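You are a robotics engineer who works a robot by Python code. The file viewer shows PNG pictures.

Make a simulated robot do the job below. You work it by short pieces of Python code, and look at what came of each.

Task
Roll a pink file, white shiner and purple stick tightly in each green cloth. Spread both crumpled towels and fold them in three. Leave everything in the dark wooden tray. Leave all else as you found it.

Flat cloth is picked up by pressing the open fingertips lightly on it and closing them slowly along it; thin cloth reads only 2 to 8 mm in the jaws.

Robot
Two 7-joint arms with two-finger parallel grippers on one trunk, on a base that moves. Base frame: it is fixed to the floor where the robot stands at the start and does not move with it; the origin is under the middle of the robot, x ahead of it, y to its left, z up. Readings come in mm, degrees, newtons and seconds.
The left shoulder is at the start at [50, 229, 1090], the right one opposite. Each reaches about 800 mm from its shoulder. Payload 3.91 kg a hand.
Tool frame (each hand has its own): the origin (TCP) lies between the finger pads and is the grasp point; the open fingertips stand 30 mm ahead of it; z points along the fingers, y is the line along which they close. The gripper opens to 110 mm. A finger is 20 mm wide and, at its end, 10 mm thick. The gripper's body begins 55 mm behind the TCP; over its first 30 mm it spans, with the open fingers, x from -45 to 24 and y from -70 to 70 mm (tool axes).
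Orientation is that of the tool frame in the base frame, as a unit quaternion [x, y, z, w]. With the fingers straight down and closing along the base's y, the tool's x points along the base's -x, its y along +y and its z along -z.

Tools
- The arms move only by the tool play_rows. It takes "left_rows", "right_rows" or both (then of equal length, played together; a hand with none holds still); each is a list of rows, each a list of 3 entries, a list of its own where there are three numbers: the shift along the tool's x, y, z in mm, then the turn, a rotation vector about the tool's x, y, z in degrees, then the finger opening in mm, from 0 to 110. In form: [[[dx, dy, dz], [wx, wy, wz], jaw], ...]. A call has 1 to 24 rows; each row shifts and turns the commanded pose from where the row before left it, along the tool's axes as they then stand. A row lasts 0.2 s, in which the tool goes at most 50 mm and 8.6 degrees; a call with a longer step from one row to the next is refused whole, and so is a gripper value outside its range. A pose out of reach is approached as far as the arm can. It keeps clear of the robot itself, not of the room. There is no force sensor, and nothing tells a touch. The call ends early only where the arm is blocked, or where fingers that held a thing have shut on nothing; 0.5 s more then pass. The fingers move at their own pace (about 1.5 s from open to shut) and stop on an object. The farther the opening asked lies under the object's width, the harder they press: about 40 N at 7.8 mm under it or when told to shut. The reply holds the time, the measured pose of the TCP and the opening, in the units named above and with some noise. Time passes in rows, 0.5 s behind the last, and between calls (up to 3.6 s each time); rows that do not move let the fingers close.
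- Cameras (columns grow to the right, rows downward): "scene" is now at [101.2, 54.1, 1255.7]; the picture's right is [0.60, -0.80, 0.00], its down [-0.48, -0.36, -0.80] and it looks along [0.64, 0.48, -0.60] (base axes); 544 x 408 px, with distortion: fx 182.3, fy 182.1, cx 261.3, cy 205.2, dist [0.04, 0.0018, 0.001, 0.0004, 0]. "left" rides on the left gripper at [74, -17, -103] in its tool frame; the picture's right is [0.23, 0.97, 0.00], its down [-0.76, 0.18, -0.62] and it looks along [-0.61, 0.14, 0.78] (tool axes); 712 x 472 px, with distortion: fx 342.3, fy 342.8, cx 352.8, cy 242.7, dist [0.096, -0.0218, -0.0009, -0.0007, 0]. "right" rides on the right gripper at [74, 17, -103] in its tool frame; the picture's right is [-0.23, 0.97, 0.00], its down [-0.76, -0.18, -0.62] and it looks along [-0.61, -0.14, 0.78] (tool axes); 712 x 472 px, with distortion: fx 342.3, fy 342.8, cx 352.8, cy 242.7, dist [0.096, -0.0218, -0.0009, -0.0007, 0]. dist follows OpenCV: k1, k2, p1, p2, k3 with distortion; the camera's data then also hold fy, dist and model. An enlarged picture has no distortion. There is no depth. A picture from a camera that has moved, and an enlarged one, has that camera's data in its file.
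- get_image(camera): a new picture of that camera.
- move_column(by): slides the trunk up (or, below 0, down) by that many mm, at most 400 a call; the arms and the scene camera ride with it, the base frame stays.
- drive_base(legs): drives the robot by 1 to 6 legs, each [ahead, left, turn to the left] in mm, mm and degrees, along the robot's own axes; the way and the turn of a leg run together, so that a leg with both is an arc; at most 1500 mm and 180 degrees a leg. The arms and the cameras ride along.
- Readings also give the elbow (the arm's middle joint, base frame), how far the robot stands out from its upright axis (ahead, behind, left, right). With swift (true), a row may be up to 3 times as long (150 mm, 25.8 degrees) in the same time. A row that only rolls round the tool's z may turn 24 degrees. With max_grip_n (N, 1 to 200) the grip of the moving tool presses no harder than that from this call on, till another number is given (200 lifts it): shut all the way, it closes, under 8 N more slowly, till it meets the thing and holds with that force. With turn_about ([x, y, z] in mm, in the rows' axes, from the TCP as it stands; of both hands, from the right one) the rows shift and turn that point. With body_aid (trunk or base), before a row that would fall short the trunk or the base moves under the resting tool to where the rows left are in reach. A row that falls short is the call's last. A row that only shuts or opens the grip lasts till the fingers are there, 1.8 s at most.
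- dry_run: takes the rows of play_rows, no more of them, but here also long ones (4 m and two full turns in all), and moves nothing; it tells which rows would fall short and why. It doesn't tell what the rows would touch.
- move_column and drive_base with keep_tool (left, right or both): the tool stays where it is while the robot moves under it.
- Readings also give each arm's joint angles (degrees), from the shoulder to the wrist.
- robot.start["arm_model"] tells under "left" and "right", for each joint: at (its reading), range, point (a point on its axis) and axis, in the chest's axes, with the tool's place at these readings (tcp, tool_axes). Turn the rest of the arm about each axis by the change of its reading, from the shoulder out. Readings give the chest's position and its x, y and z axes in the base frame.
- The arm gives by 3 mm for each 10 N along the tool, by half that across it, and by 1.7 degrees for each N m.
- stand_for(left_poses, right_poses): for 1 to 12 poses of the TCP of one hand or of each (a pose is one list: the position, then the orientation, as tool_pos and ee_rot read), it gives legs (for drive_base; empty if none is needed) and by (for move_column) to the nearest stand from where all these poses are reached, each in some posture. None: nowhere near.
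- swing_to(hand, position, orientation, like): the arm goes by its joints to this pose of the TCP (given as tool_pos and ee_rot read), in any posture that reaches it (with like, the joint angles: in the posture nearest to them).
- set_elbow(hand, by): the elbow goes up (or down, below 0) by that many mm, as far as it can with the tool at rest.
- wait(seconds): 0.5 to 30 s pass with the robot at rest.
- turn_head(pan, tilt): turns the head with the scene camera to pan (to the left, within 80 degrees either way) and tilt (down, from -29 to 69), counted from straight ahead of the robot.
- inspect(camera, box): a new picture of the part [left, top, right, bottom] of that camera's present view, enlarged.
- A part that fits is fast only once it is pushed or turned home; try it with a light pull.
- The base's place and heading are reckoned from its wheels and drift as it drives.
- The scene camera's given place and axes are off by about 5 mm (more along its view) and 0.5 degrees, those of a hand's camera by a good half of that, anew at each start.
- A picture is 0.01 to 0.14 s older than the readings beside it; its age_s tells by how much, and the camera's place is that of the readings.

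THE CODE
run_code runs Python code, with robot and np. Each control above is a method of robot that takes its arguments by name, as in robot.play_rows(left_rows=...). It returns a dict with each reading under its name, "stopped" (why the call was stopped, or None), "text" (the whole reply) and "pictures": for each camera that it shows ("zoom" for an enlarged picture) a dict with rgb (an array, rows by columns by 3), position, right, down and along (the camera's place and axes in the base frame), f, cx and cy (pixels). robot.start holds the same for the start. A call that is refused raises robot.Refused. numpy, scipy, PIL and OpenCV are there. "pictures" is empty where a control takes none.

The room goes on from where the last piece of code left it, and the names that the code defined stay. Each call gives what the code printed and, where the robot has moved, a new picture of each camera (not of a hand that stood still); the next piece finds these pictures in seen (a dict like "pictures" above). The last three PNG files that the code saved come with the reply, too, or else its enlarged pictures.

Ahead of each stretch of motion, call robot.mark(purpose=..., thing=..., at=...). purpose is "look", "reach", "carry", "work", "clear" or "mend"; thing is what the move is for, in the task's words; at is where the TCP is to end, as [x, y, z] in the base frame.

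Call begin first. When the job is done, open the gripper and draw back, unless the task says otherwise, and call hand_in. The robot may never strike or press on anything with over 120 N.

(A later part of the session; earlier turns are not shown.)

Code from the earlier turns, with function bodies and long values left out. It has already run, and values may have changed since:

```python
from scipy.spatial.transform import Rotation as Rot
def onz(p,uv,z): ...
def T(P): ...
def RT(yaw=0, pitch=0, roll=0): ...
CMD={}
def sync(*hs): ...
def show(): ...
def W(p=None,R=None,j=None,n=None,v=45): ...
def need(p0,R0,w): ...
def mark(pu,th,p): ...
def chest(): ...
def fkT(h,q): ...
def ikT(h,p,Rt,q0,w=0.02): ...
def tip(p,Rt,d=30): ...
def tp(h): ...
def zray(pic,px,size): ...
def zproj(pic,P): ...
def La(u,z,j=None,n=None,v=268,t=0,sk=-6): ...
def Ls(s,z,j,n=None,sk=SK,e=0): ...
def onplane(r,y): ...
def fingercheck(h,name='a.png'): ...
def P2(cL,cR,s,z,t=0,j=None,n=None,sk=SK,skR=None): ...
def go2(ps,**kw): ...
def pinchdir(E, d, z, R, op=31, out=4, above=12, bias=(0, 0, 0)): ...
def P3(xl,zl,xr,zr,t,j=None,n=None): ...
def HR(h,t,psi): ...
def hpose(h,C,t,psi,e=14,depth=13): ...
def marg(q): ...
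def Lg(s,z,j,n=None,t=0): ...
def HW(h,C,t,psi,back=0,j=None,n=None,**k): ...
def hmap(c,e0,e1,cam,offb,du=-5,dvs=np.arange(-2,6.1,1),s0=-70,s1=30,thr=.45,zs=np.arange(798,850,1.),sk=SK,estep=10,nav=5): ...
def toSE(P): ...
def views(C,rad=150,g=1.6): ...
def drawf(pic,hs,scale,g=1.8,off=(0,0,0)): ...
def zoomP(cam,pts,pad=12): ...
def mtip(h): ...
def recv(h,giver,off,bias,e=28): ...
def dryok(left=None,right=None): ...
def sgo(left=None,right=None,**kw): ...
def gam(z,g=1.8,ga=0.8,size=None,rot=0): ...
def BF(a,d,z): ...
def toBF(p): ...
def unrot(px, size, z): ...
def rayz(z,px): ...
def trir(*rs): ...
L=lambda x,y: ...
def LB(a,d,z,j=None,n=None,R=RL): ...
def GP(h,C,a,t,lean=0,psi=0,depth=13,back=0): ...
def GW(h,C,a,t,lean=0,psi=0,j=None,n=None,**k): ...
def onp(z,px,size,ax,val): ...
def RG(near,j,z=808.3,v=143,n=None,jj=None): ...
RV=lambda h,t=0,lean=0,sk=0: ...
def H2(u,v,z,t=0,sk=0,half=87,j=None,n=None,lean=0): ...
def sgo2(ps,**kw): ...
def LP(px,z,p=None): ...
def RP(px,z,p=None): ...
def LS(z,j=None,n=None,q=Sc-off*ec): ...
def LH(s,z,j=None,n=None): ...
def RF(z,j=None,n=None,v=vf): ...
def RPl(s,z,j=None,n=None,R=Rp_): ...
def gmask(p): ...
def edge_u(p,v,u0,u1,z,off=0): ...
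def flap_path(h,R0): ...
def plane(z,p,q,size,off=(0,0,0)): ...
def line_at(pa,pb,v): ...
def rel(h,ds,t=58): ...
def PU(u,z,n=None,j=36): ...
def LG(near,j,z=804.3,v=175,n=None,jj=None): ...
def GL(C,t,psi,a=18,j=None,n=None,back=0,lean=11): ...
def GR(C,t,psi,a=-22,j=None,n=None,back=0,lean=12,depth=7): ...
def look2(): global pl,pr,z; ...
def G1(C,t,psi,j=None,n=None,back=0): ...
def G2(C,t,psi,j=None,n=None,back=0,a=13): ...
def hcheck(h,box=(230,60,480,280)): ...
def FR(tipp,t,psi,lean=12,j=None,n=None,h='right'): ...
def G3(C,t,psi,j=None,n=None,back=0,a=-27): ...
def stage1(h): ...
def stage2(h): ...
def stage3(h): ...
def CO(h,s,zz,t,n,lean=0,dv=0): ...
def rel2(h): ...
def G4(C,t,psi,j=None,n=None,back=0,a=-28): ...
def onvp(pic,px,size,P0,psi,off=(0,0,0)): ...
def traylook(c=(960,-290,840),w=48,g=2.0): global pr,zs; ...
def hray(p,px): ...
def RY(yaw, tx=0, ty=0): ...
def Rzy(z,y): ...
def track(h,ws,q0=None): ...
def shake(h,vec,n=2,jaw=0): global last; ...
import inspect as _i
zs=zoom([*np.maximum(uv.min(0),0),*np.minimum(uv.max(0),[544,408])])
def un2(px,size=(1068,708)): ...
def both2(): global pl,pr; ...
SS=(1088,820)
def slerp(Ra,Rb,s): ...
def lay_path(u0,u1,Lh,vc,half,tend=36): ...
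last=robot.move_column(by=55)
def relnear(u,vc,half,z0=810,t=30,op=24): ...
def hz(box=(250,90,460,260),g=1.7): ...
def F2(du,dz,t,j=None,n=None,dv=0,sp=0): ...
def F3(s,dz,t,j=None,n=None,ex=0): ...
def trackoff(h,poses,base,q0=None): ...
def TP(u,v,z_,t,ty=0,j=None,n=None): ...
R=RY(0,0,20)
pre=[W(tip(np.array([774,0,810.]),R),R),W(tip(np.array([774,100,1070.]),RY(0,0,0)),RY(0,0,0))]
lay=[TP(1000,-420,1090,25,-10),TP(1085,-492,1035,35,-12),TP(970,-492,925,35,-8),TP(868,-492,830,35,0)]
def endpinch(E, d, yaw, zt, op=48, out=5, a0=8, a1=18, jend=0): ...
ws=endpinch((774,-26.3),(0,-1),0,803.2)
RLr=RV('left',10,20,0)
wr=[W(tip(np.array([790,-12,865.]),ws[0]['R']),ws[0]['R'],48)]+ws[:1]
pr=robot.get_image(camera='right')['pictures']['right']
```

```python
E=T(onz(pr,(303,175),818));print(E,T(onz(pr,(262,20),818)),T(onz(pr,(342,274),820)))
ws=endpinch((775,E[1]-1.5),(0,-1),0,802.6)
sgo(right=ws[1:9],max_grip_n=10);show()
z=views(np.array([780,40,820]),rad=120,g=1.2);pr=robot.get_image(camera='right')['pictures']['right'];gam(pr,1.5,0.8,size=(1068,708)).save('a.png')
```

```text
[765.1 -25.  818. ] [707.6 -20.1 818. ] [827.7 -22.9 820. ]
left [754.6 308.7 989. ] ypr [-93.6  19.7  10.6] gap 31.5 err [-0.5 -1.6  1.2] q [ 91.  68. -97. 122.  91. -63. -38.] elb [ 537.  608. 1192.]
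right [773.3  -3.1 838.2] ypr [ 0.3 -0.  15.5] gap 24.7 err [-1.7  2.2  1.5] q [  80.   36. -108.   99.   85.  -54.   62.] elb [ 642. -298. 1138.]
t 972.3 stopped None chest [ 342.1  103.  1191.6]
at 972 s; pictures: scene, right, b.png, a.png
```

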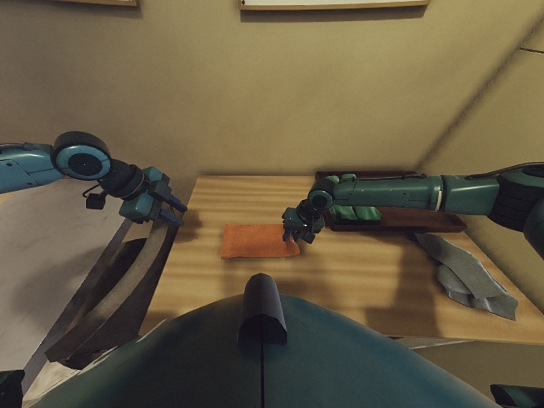

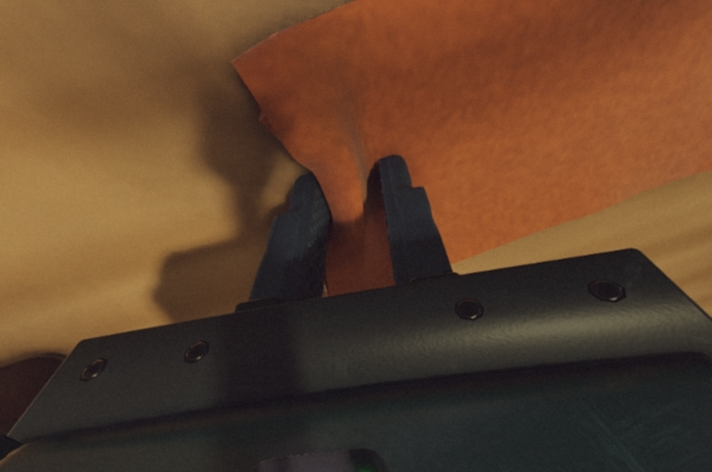

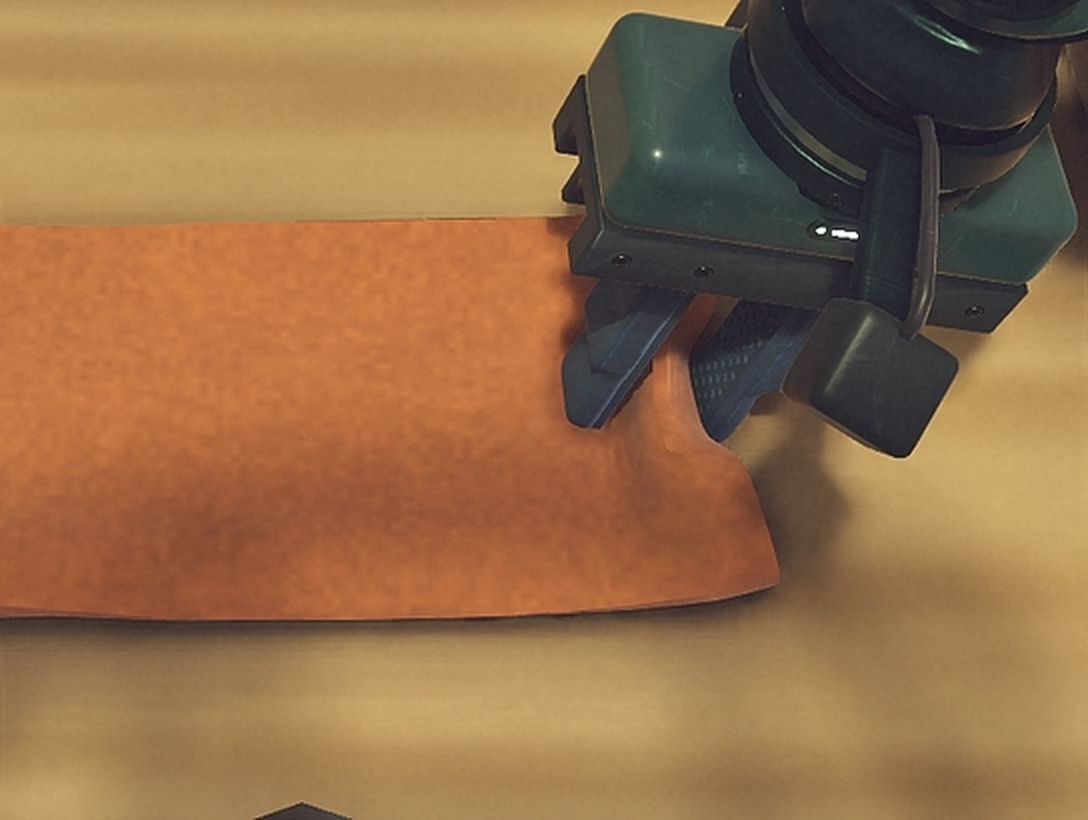

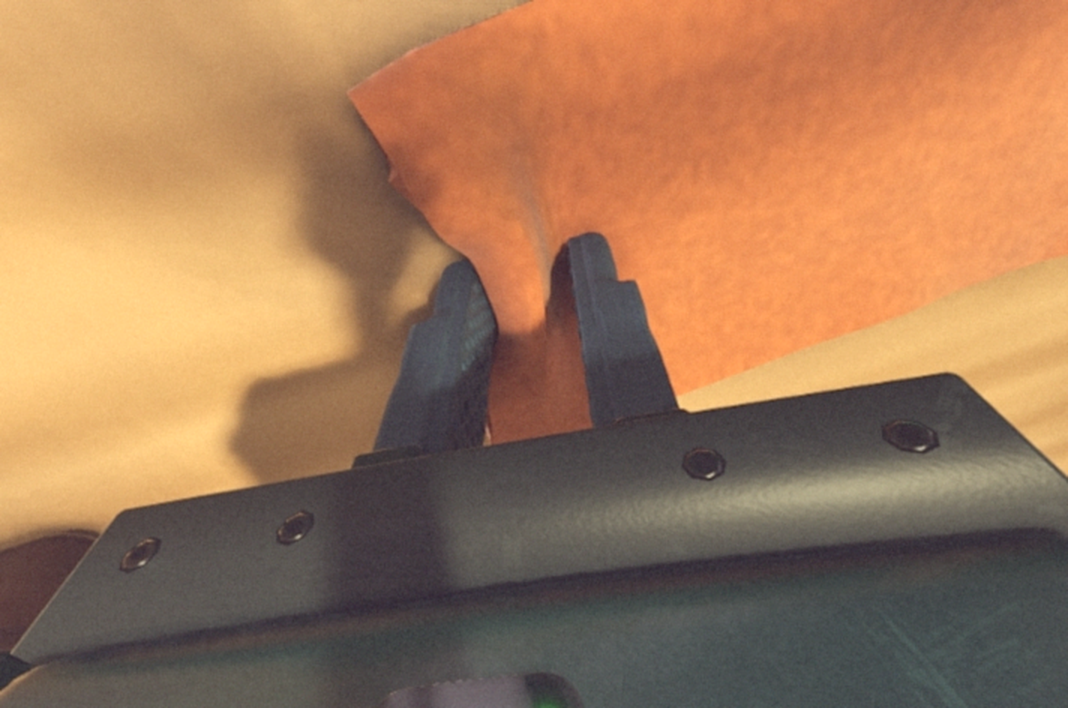

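```python
sgo(right=ws[9:],max_grip_n=10);show()
p0=tp('right');R=RY(0,0,22)
mark('carry','orange towel',p0+[0,25,70])
sgo(right=[W(tip(p0+[0,3,25],R),R,0,n=2),W(tip(p0+[0,22,70],R),R,0,n=2)]);show()
z=views(np.array([780,60,850]),rad=150,g=1.2);both2()
```

```text
left [754.5 308.5 989.1] ypr [-93.6  19.7  10.6] gap 31.5 err [-0.6 -1.7  1.3] q [ 91.  68. -97. 122.  91. -63. -38.] elb [ 537.  608. 1192.]
right [773.4   0.7 838.2] ypr [ 0.2  0.1 18.4] gap 15.3 err [-1.6  1.9  2.7] q [  78.   37. -107.   99.   86.  -52.   60.] elb [ 638. -302. 1133.]
t 974.2 stopped None chest [ 341.8  103.  1191.7]
left [754.8 308.6 988.9] ypr [-93.5  19.7  10.6] gap 31.5 err [-0.3 -1.7  1.1] q [ 91.  68. -97. 122.  91. -63. -38.] elb [ 537.  608. 1193.]
right [772.8  20.2 905.9] ypr [ 0.3  0.1 22. ] gap 13.5 err [-2.2  1.4  1.2] q [  84.   38. -102.  104.   92.  -56.   62.] elb [ 639. -308. 1160.]
t 975.6 stopped None chest [ 342.2  103.1 1192.1]
at 976 s; pictures: scene, right, b.png, a.png
```

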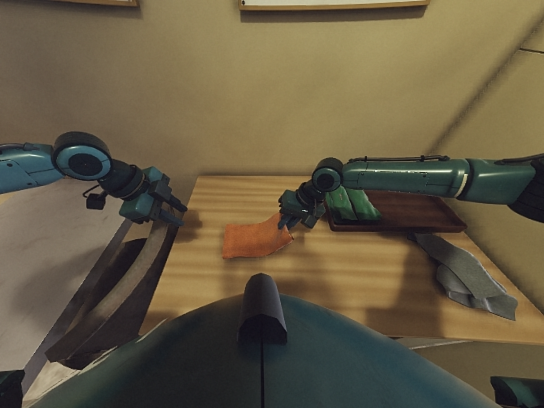

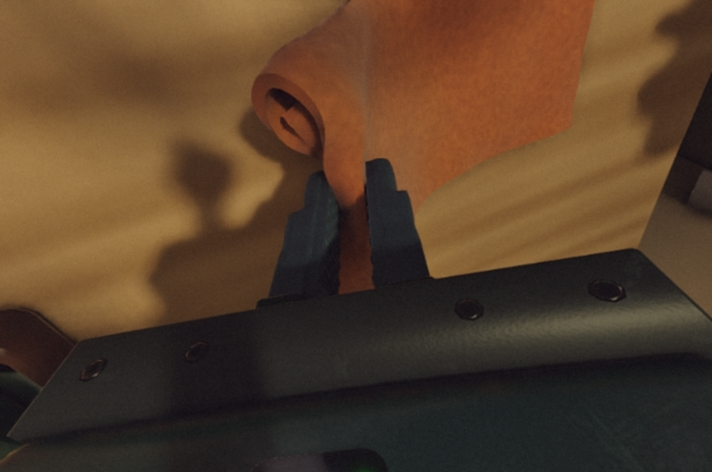

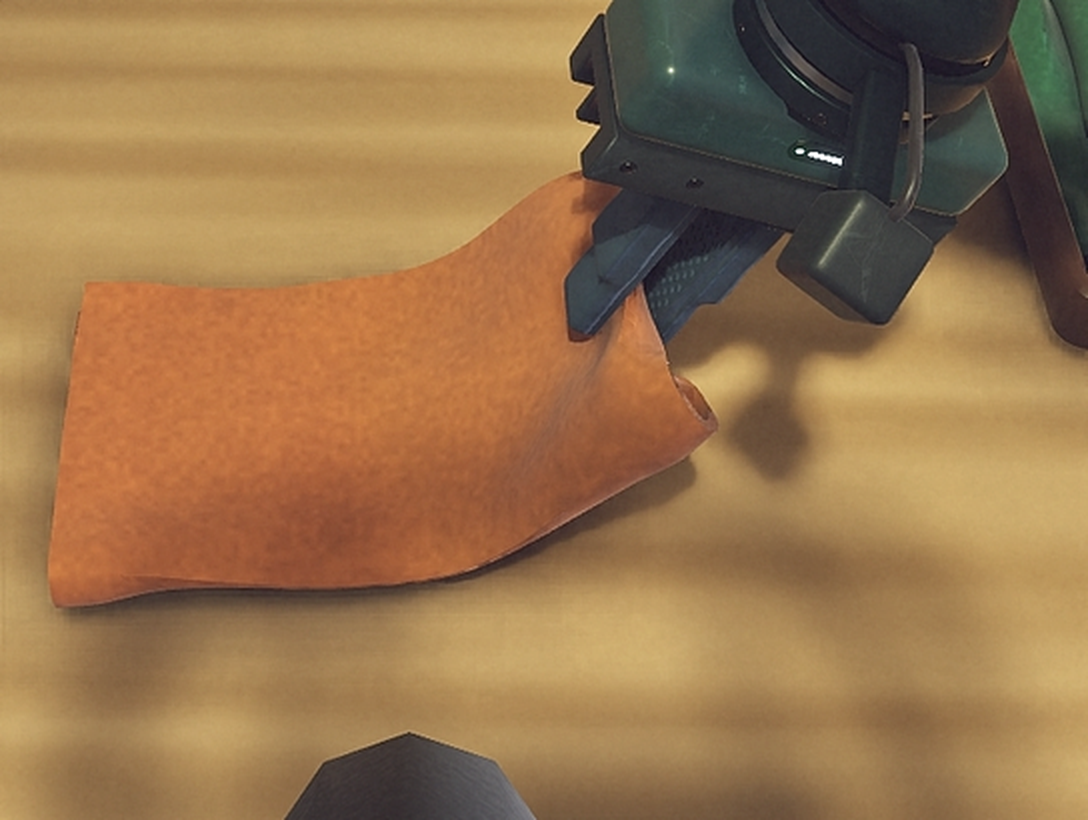

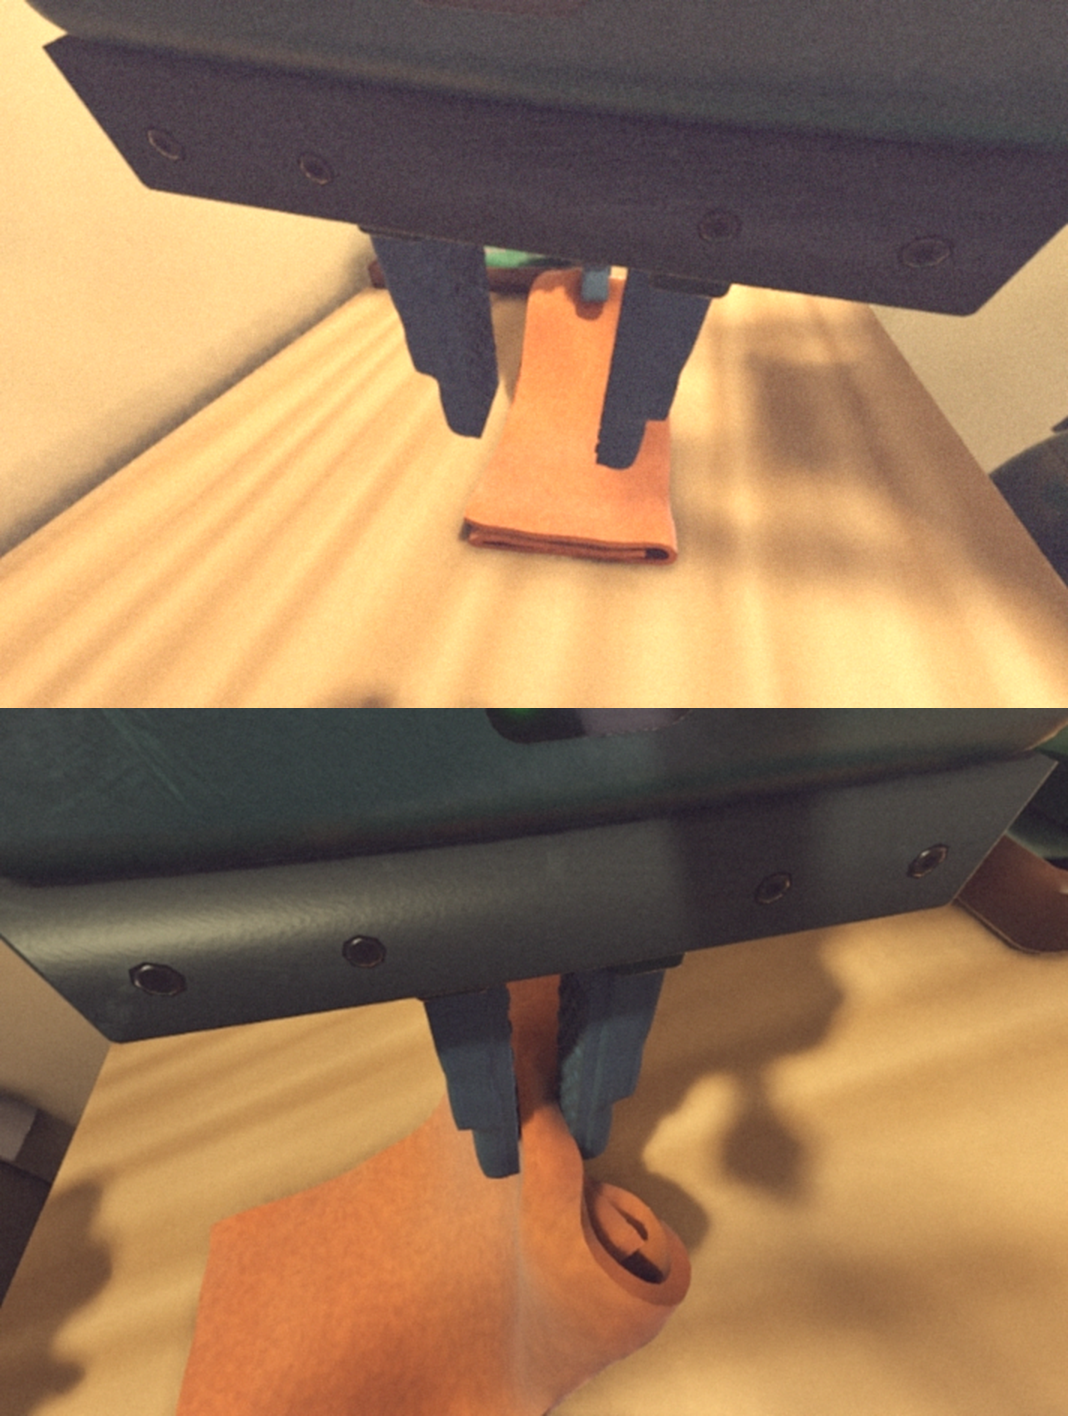

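```python
R1=RY(0,0,18);R2=RY(-15,0,10)
sgo(right=[W(tip(np.array([785,35,960.]),R1),R1,0,n=3),W(tip(np.array([800,20,1050.]),R2),R2,0,n=3),TP(840,-60,1085,10,0,0,n=9)],max_grip_n=12);show()
z=views(np.array([840,-50,980]),rad=150,g=1.2);both2()
```

```text
left [754.8 308.8 988.9] ypr [-93.6  19.7  10.6] gap 31.5 err [-0.3 -1.5  1.1] q [ 91.  68. -97. 122.  91. -63. -38.] elb [ 537.  608. 1192.]
right [ 834.2  -59.8 1115.5] ypr [-89.6  -0.3  10.2] gap 11.2 err [-0.6  0.2  1. ] q [ 115.   37. -104.   98.  102.  -84.  147.] elb [ 622. -303. 1298.]
t 979.2 stopped None chest [ 342.1  103.  1191.9]
at 981 s; pictures: scene, right, b.png, a.png
```

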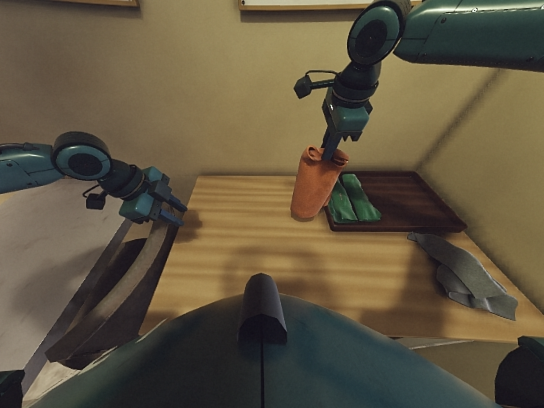

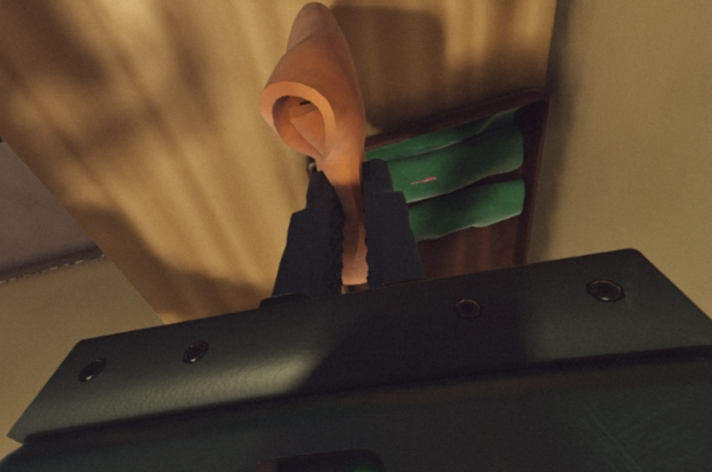

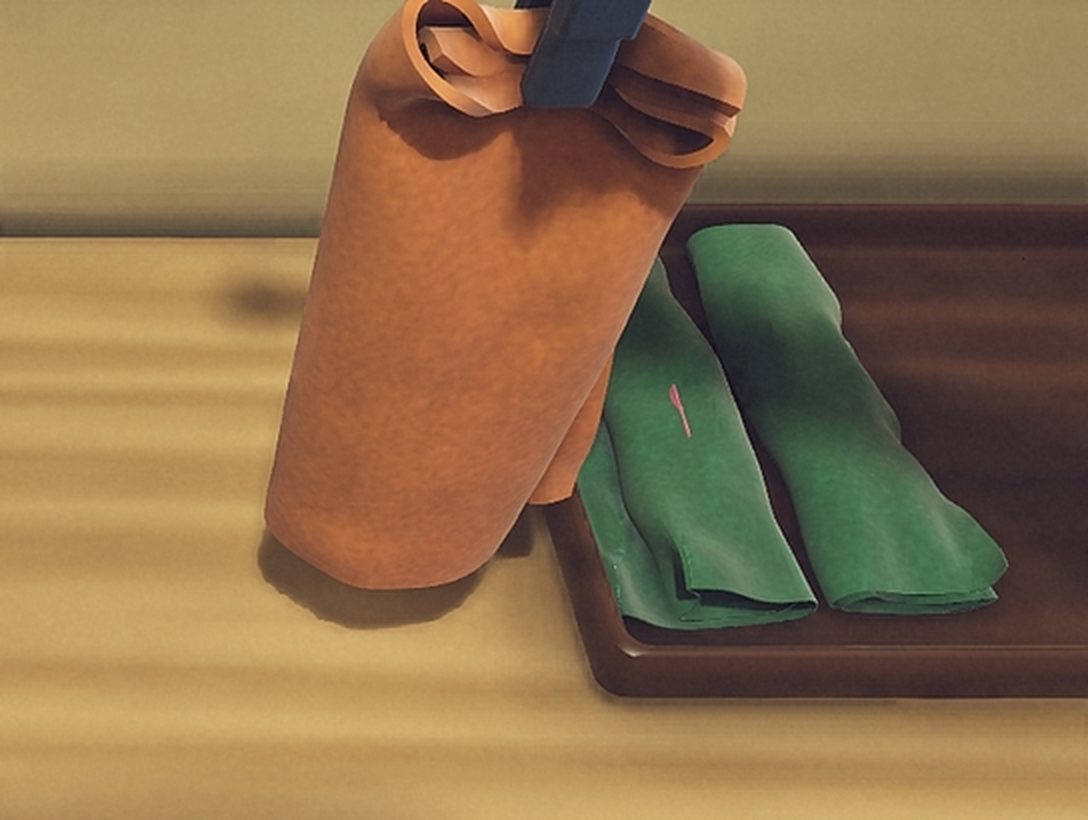

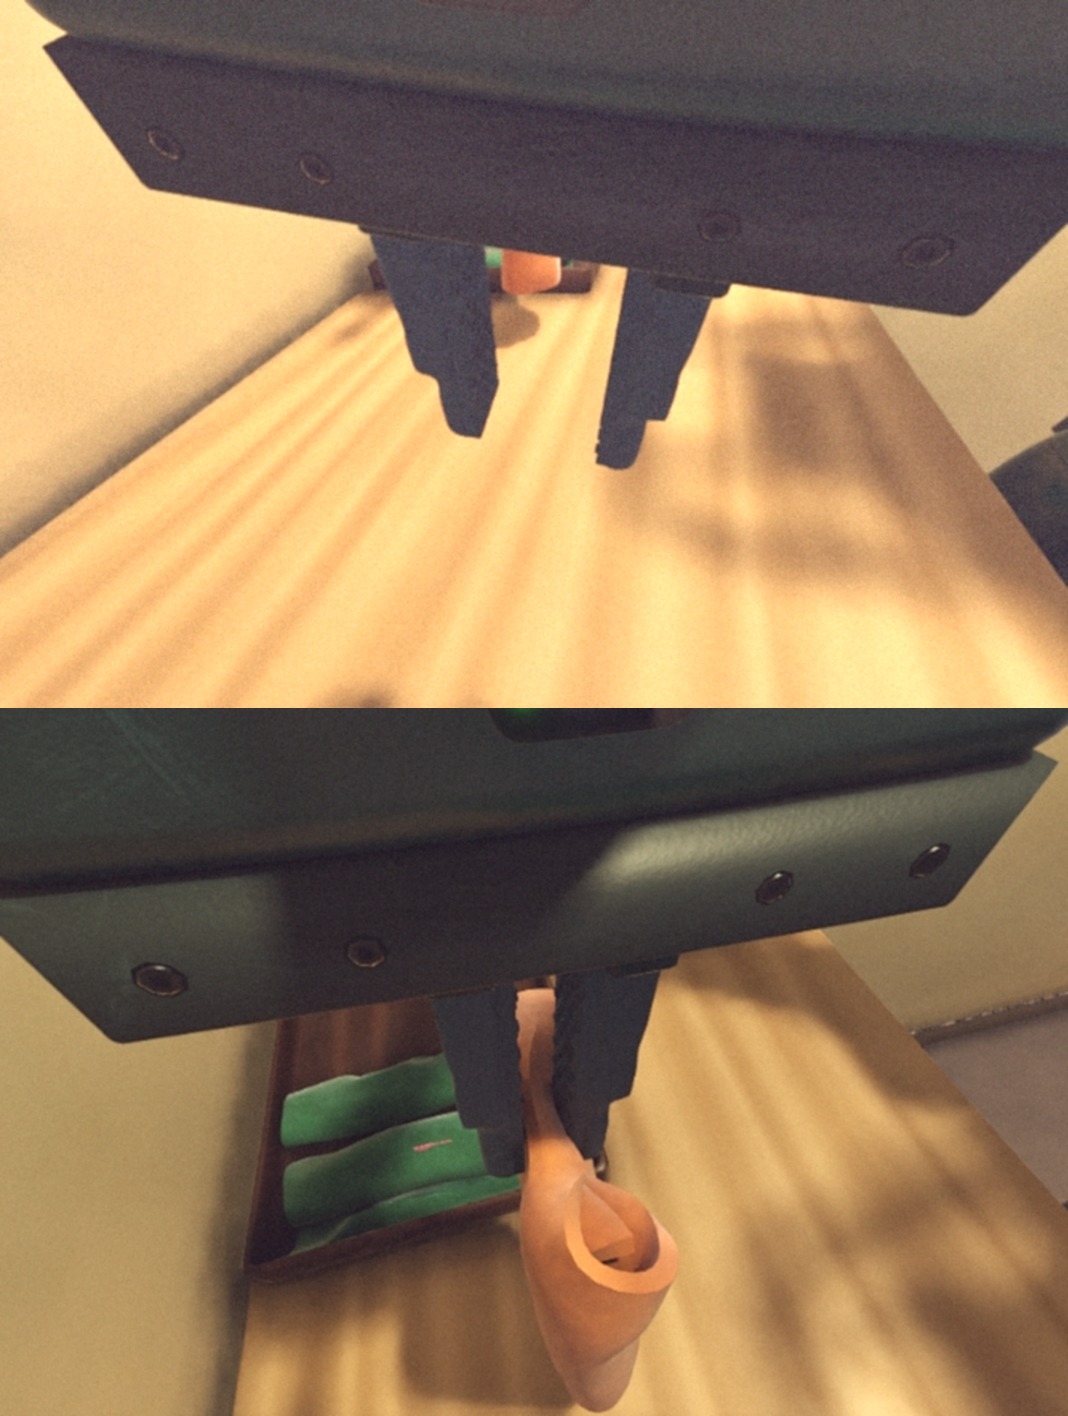

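```python
mark('carry','orange towel',[1030,-480,1090])
sgo(right=[TP(880,-150,1118,15,-3,0),TP(985,-400,1112,30,-8,0)]);show()
last=robot.drive_base(legs=[[28,-68,0]]);sync();show()
traylook((1000,-460,900),w=62,g=1.6)
```

```text
left [754.9 308.9 988.8] ypr [-93.6  19.7  10.6] gap 31.5 err [-0.2 -1.4  1. ] q [ 91.  68. -97. 122.  91. -63. -38.] elb [ 537.  608. 1192.]
right [ 971.6 -393.8 1137. ] ypr [-89.9   7.7  30.1] gap 10.7 err [ 1.6  2.6 -0.7] q [ 110.   52. -104.   56.   91.  -68.   91.] elb [ 579. -364. 1256.]
t 984.0 stopped None chest [ 342.3  103.1 1191.7]
left [781.6 239.6 988.9] ypr [-93.6  19.7  10.6] gap 31.5 err [0. 0. 0.] q [ 91.  68. -97. 122.  91. -63. -38.] elb [ 564.  539. 1192.]
right [ 997.8 -463.2 1136.8] ypr [-89.9   7.7  30.1] gap 10.7 err [0. 0. 0.] q [ 110.   52. -104.   57.   91.  -68.   91.] elb [ 605. -433. 1256.]
t 985.6 stopped None chest [ 368.9   33.2 1191.7]
at 986 s; pictures: scene, right, left, b.png, a.png
```

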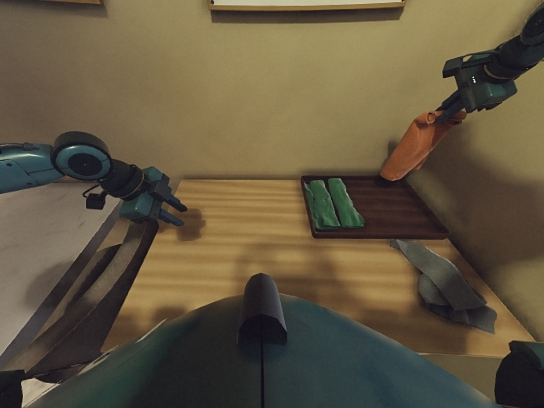

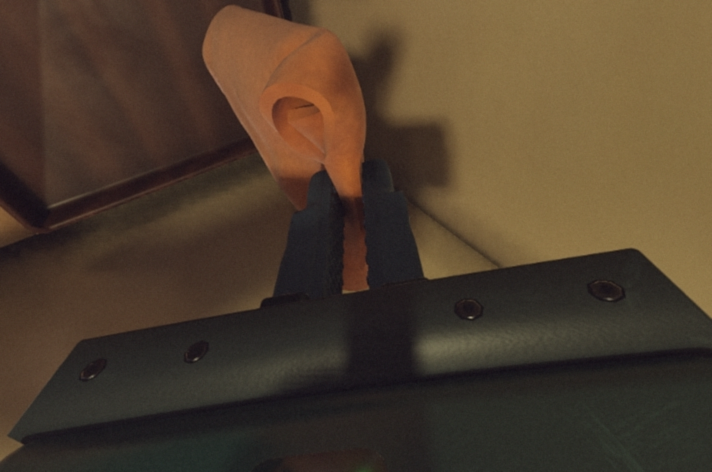

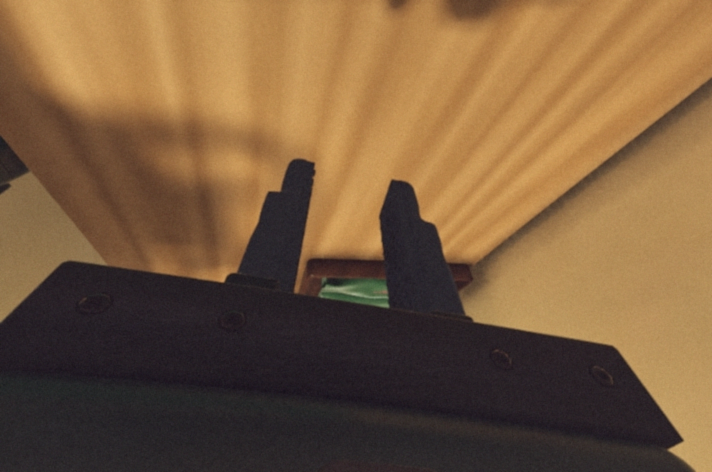

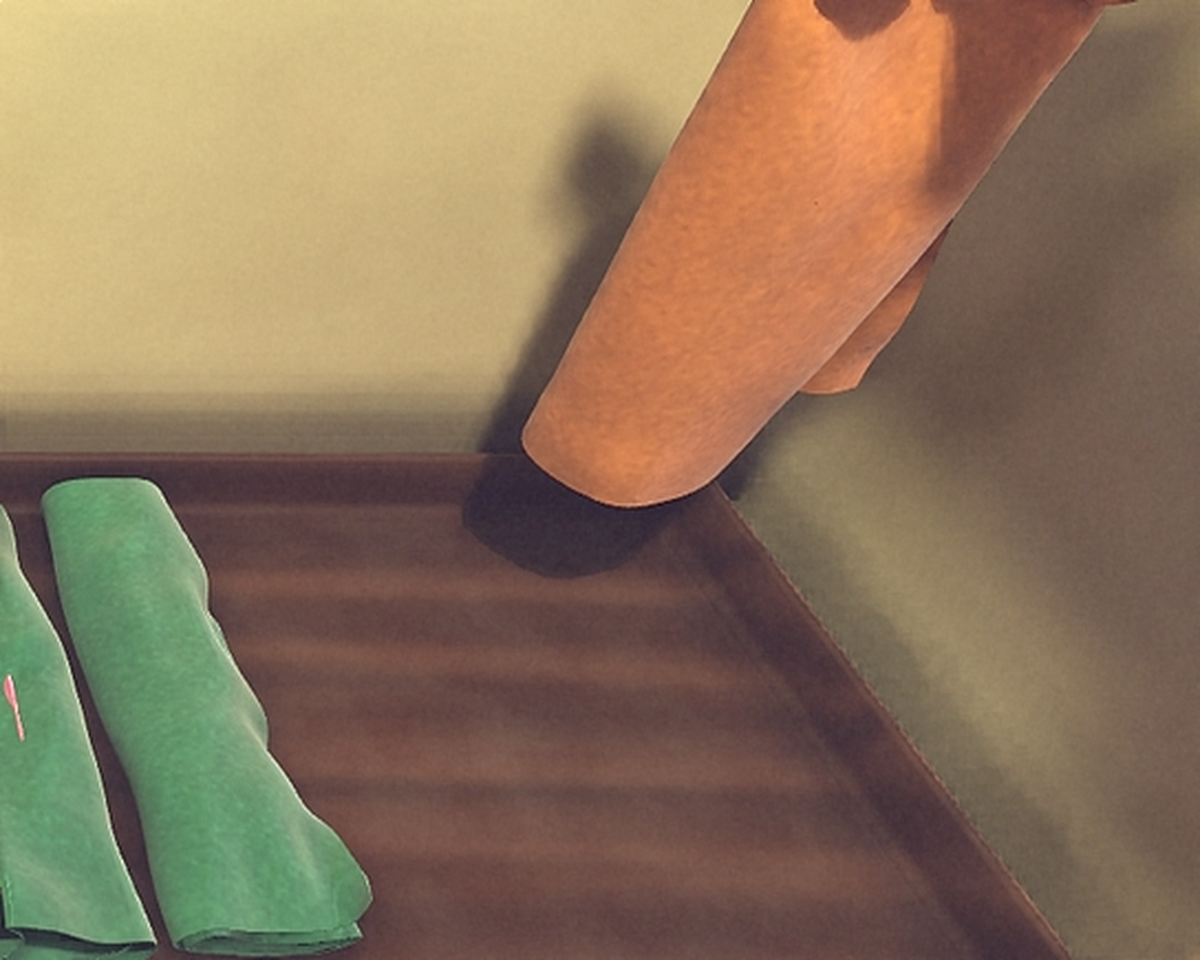

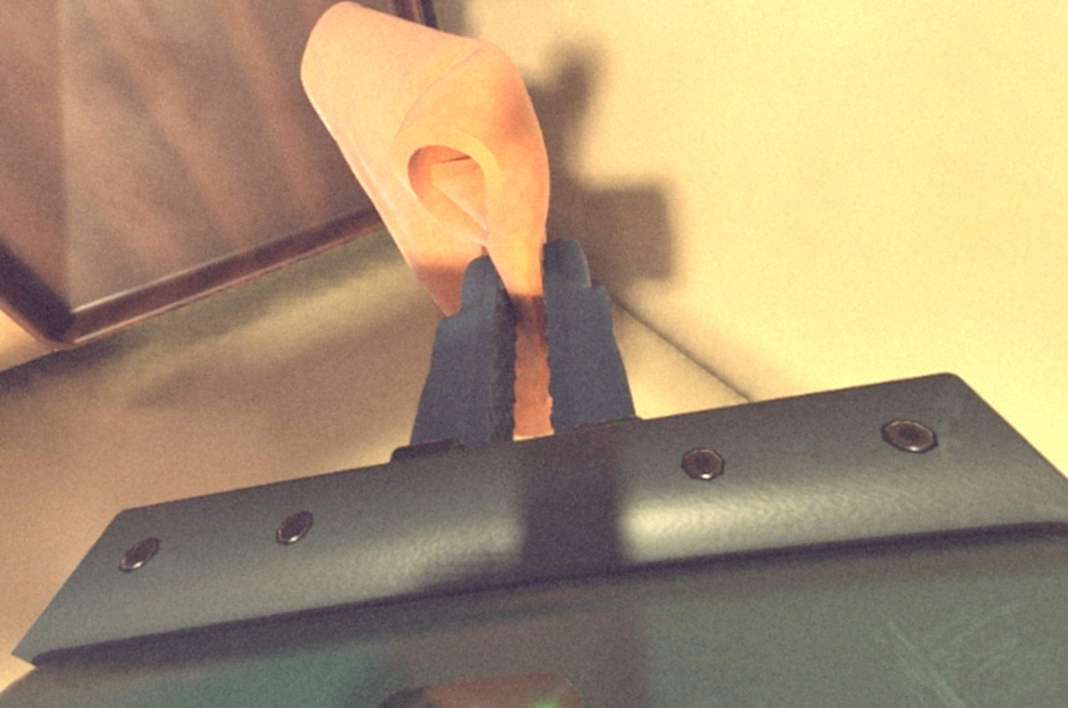

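```python
S2=(1200,960)
for a,b in(((525,440),(345,4)),((625,507),(302,72)),((580,495),(305,50))):
    print(trir(zray(zs,a,S2),hray(pr,(b[0]/1.5,b[1]/1.5))))
for px in((860,388),(805,392),(715,480),(625,507),(525,440)):
    o,d=zray(zs,px,S2);print(px,[(o+d*(zz-o[2])/d[2]).round().tolist() for zz in(875,890,905)])
print('shadow',onp(zs,(560,575),S2,2,810),onp(zs,(465,520),S2,2,810))
print('tray far floor',onp(zs,(300,502),S2,2,810),'far rim',onp(zs,(300,455),S2,2,840),'right floor',onp(zs,(800,690),S2,2,810),'right rim',onp(zs,(900,735),S2,2,840))
print('hand: near-right inner floor corner',T(onz(pr,(72/1.5,312/1.5),808)),'rim',T(onz(pr,(65/1.5,345/1.5),838)),'right floor',T(onz(pr,(370/1.5,208/1.5),808)),'far',T(onz(pr,(398/1.5,10/1.5),808)),T(onz(pr,(432/1.5,10/1.5),838)))
print(tp('right'))
```

```text
(array([1035.9, -431.6,  898.1]), [6.4, 6.4])
(array([1001.6, -456.2,  892.9]), [9.4, 9.4])
(array([1009.8, -445.9,  890.9]), [6.4, 6.4])
(860, 388) [[1093.0, -631.0, 875.0], [1073.0, -609.0, 890.0], [1054.0, -588.0, 905.0]]
(805, 392) [[1091.0, -604.0, 875.0], [1071.0, -583.0, 890.0], [1051.0, -563.0, 905.0]]
(715, 480) [[1033.0, -531.0, 875.0], [1015.0, -513.0, 890.0], [997.0, -495.0, 905.0]]
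(625, 507) [[1017.0, -484.0, 875.0], [999.0, -467.0, 890.0], [982.0, -450.0, 905.0]]
(525, 440) [[1060.0, -460.0, 875.0], [1041.0, -445.0, 890.0], [1023.0, -429.0, 905.0]]
shadow [1046.8 -502.6  810. ] [1084.2 -473.9  810. ]
tray far floor [1098.  -398.6  810. ] far rim [1095. -386.  840.] right floor [ 975.4 -575.5  810. ] right rim [ 923.1 -568.3  840. ]
hand: near-right inner floor corner [ 817.8 -559.3  808. ] rim [ 811.6 -564.1  838. ] right floor [1025.4 -566.3  808. ] far [1095.2 -451.3  808. ] [1107.7 -451.1  838. ]
[1012.8 -466.6 1111.1]
at 986 s; pictures: none, as the robot has not moved
```

```python
for px in((265,530),(380,588),(470,570),(528,505),(572,497)):
    o,d=zray(z,px,SS);print(px,[(o+d*(zz-o[2])/d[2]).round().tolist() for zz in(860,875,890)])
for a,b in(((572,497),(860,388)),((528,505),(805,392))):
    o,d=zray(z,a,SS);o2,d2=zray(zs,b,S2)
    print(trir((o-np.array([839.5,-60,1086]),d),(o2-np.array([1012.8,-466.6,1111]),d2)))
for px in((258,560),(360,627),(480,580),(530,550)): print('shadow',onp(z,px,SS,2,803).round())
```

```text
(265, 530) [[857.0, -5.0, 860.0], [845.0, -1.0, 875.0], [832.0, 2.0, 890.0]]
(380, 588) [[826.0, -47.0, 860.0], [814.0, -43.0, 875.0], [803.0, -38.0, 890.0]]
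(470, 570) [[835.0, -86.0, 860.0], [823.0, -80.0, 875.0], [811.0, -74.0, 890.0]]
(528, 505) [[869.0, -118.0, 860.0], [856.0, -111.0, 875.0], [843.0, -104.0, 890.0]]
(572, 497) [[874.0, -137.0, 860.0], [860.0, -130.0, 875.0], [847.0, -122.0, 890.0]]
(array([ -35.2,  -38.6, -147.8]), [0.6, 0.6])
(array([ -31.5,  -24.6, -153.8]), [1.0, 1.0])
shadow [888. -12. 803.]
shadow [849. -52. 803.]
shadow [ 874. -111.  803.]
shadow [ 891. -138.  803.]
at 986 s; pictures: none, as the robot has not moved
```

```python
ws=[TP(1022,-478,1075,33,-8,0,n=2),TP(1026,-480,1042,36,-7,0,n=2),TP(1048,-480,1036,38,-7,0,n=2),TP(1044,-480,1022,38,-6,0,n=1),TP(1005,-482,1003,40,-5,0,n=2),TP(965,-484,968,40,-4,0,n=2)]
track('right',ws)
mark('carry','orange towel',[865,-486,830])
sgo(right=ws);show()
traylook((1000,-470,860),w=55,g=1.7)
```

```text
right [1006. -474. 1100.] [ 105.   54. -105.   58.   90.  -60.   91.] err 0.0 elb [ 602. -440. 1239.]
right [1008. -477. 1066.] [ 101.   56. -105.   60.   90.  -53.   92.] err 0.0 elb [ 596. -447. 1223.]
right [1030. -477. 1059.] [  99.   53. -104.   54.   92.  -50.   89.] err 0.0 elb [ 613. -435. 1217.]
right [1026. -478. 1046.] [  97.   54. -104.   55.   92.  -48.   90.] err 0.0 elb [ 609. -438. 1212.]
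right [ 986. -480. 1026.] [  97.   64. -105.   69.   87.  -43.   97.] err 0.0 elb [ 565. -468. 1206.]
right [ 946. -482.  991.] [  95.   71. -107.   79.   83.  -39.  101.] err 0.0 elb [ 529. -485. 1196.]
left [781.7 239.7 988.8] ypr [-93.6  19.7  10.6] gap 31.5 err [ 0.1  0.1 -0.1] q [ 91.  68. -97. 122.  91. -63. -38.] elb [ 564.  538. 1192.]
right [ 945.7 -482.8  990.8] ypr [-90.    4.   40.1] gap 10.7 err [ 0.  -0.4 -0.1] q [  95.   71. -107.   79.   82.  -39.  101.] elb [ 528. -486. 1195.]
t 989.6 stopped None chest [ 369.    33.5 1191. ]
at 990 s; pictures: scene, right, b.png, a.png
```

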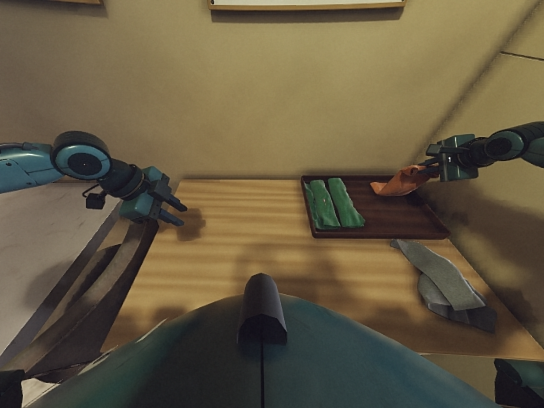

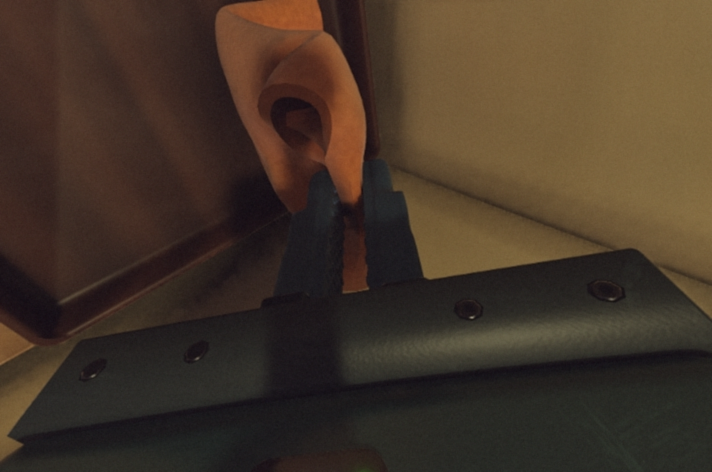

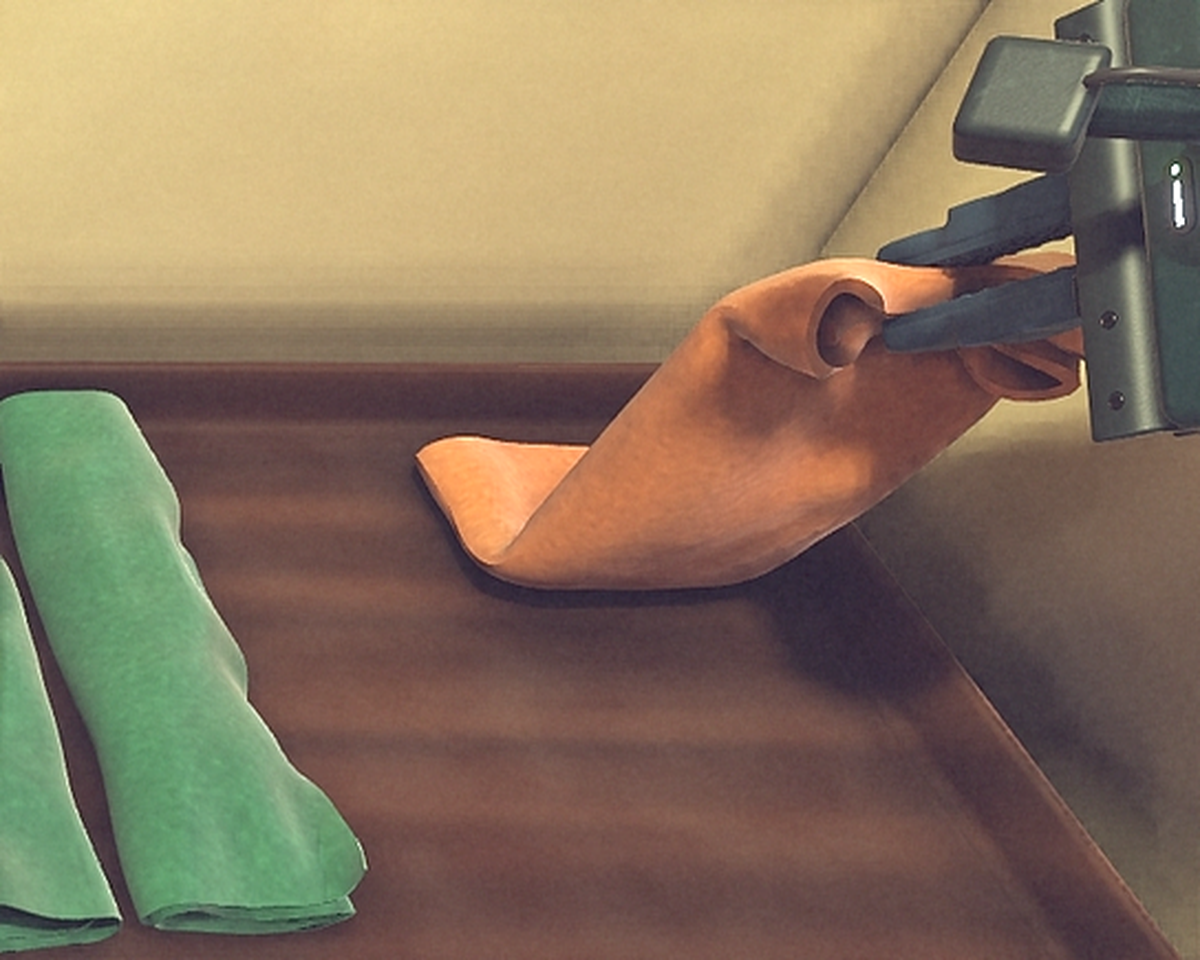

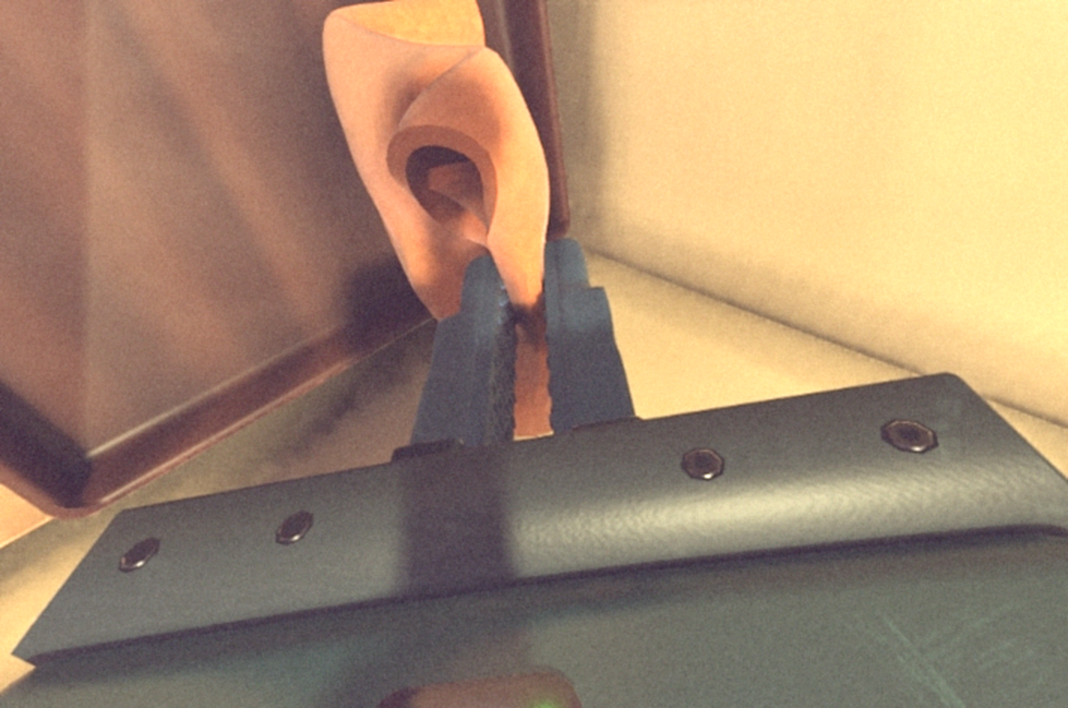

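```python
print([onp(zs,px,S2,2,zz).round() for px,zz in(((418,457),818),((470,437),830),((585,447),824),((490,568),815))])
ws=[TP(925,-486,930,40,-2,0,n=2),TP(888,-487,885,38,0,0,n=2),TP(866,-488,852,36,0,0,n=2)]
track('right',ws)
sgo(right=ws);show()
traylook((970,-470,840),w=55,g=1.7)
```

```text
[array([1064., -439.,  818.]), array([1062., -455.,  830.]), array([1062., -505.,  824.]), array([1006., -445.,  815.])]
right [ 906. -485.  953.] [  92.   77. -109.   86.   81.  -34.  104.] err 0.0 elb [ 497. -496. 1187.]
right [ 870. -487.  909.] [  88.   81. -112.   89.   81.  -28.  103.] err 0.0 elb [ 478. -500. 1181.]
right [ 848. -488.  876.] [  85.   81. -114.   89.   80.  -25.  105.] err 0.0 elb [ 475. -501. 1177.]
left [781.5 239.6 988.9] ypr [-93.6  19.7  10.6] gap 31.5 err [-0.1 -0.   0. ] q [ 91.  68. -97. 122.  91. -63. -38.] elb [ 564.  538. 1192.]
right [ 847.4 -489.2  876.5] ypr [-90.    0.2  36.2] gap 10.7 err [-0.9 -1.2  0.2] q [  82.   82. -111.   89.   79.  -25.  105.] elb [ 472. -501. 1175.]
t 991.2 stopped None chest [ 368.9   33.5 1191. ]
at 991 s; pictures: scene, right, b.png, a.png
```

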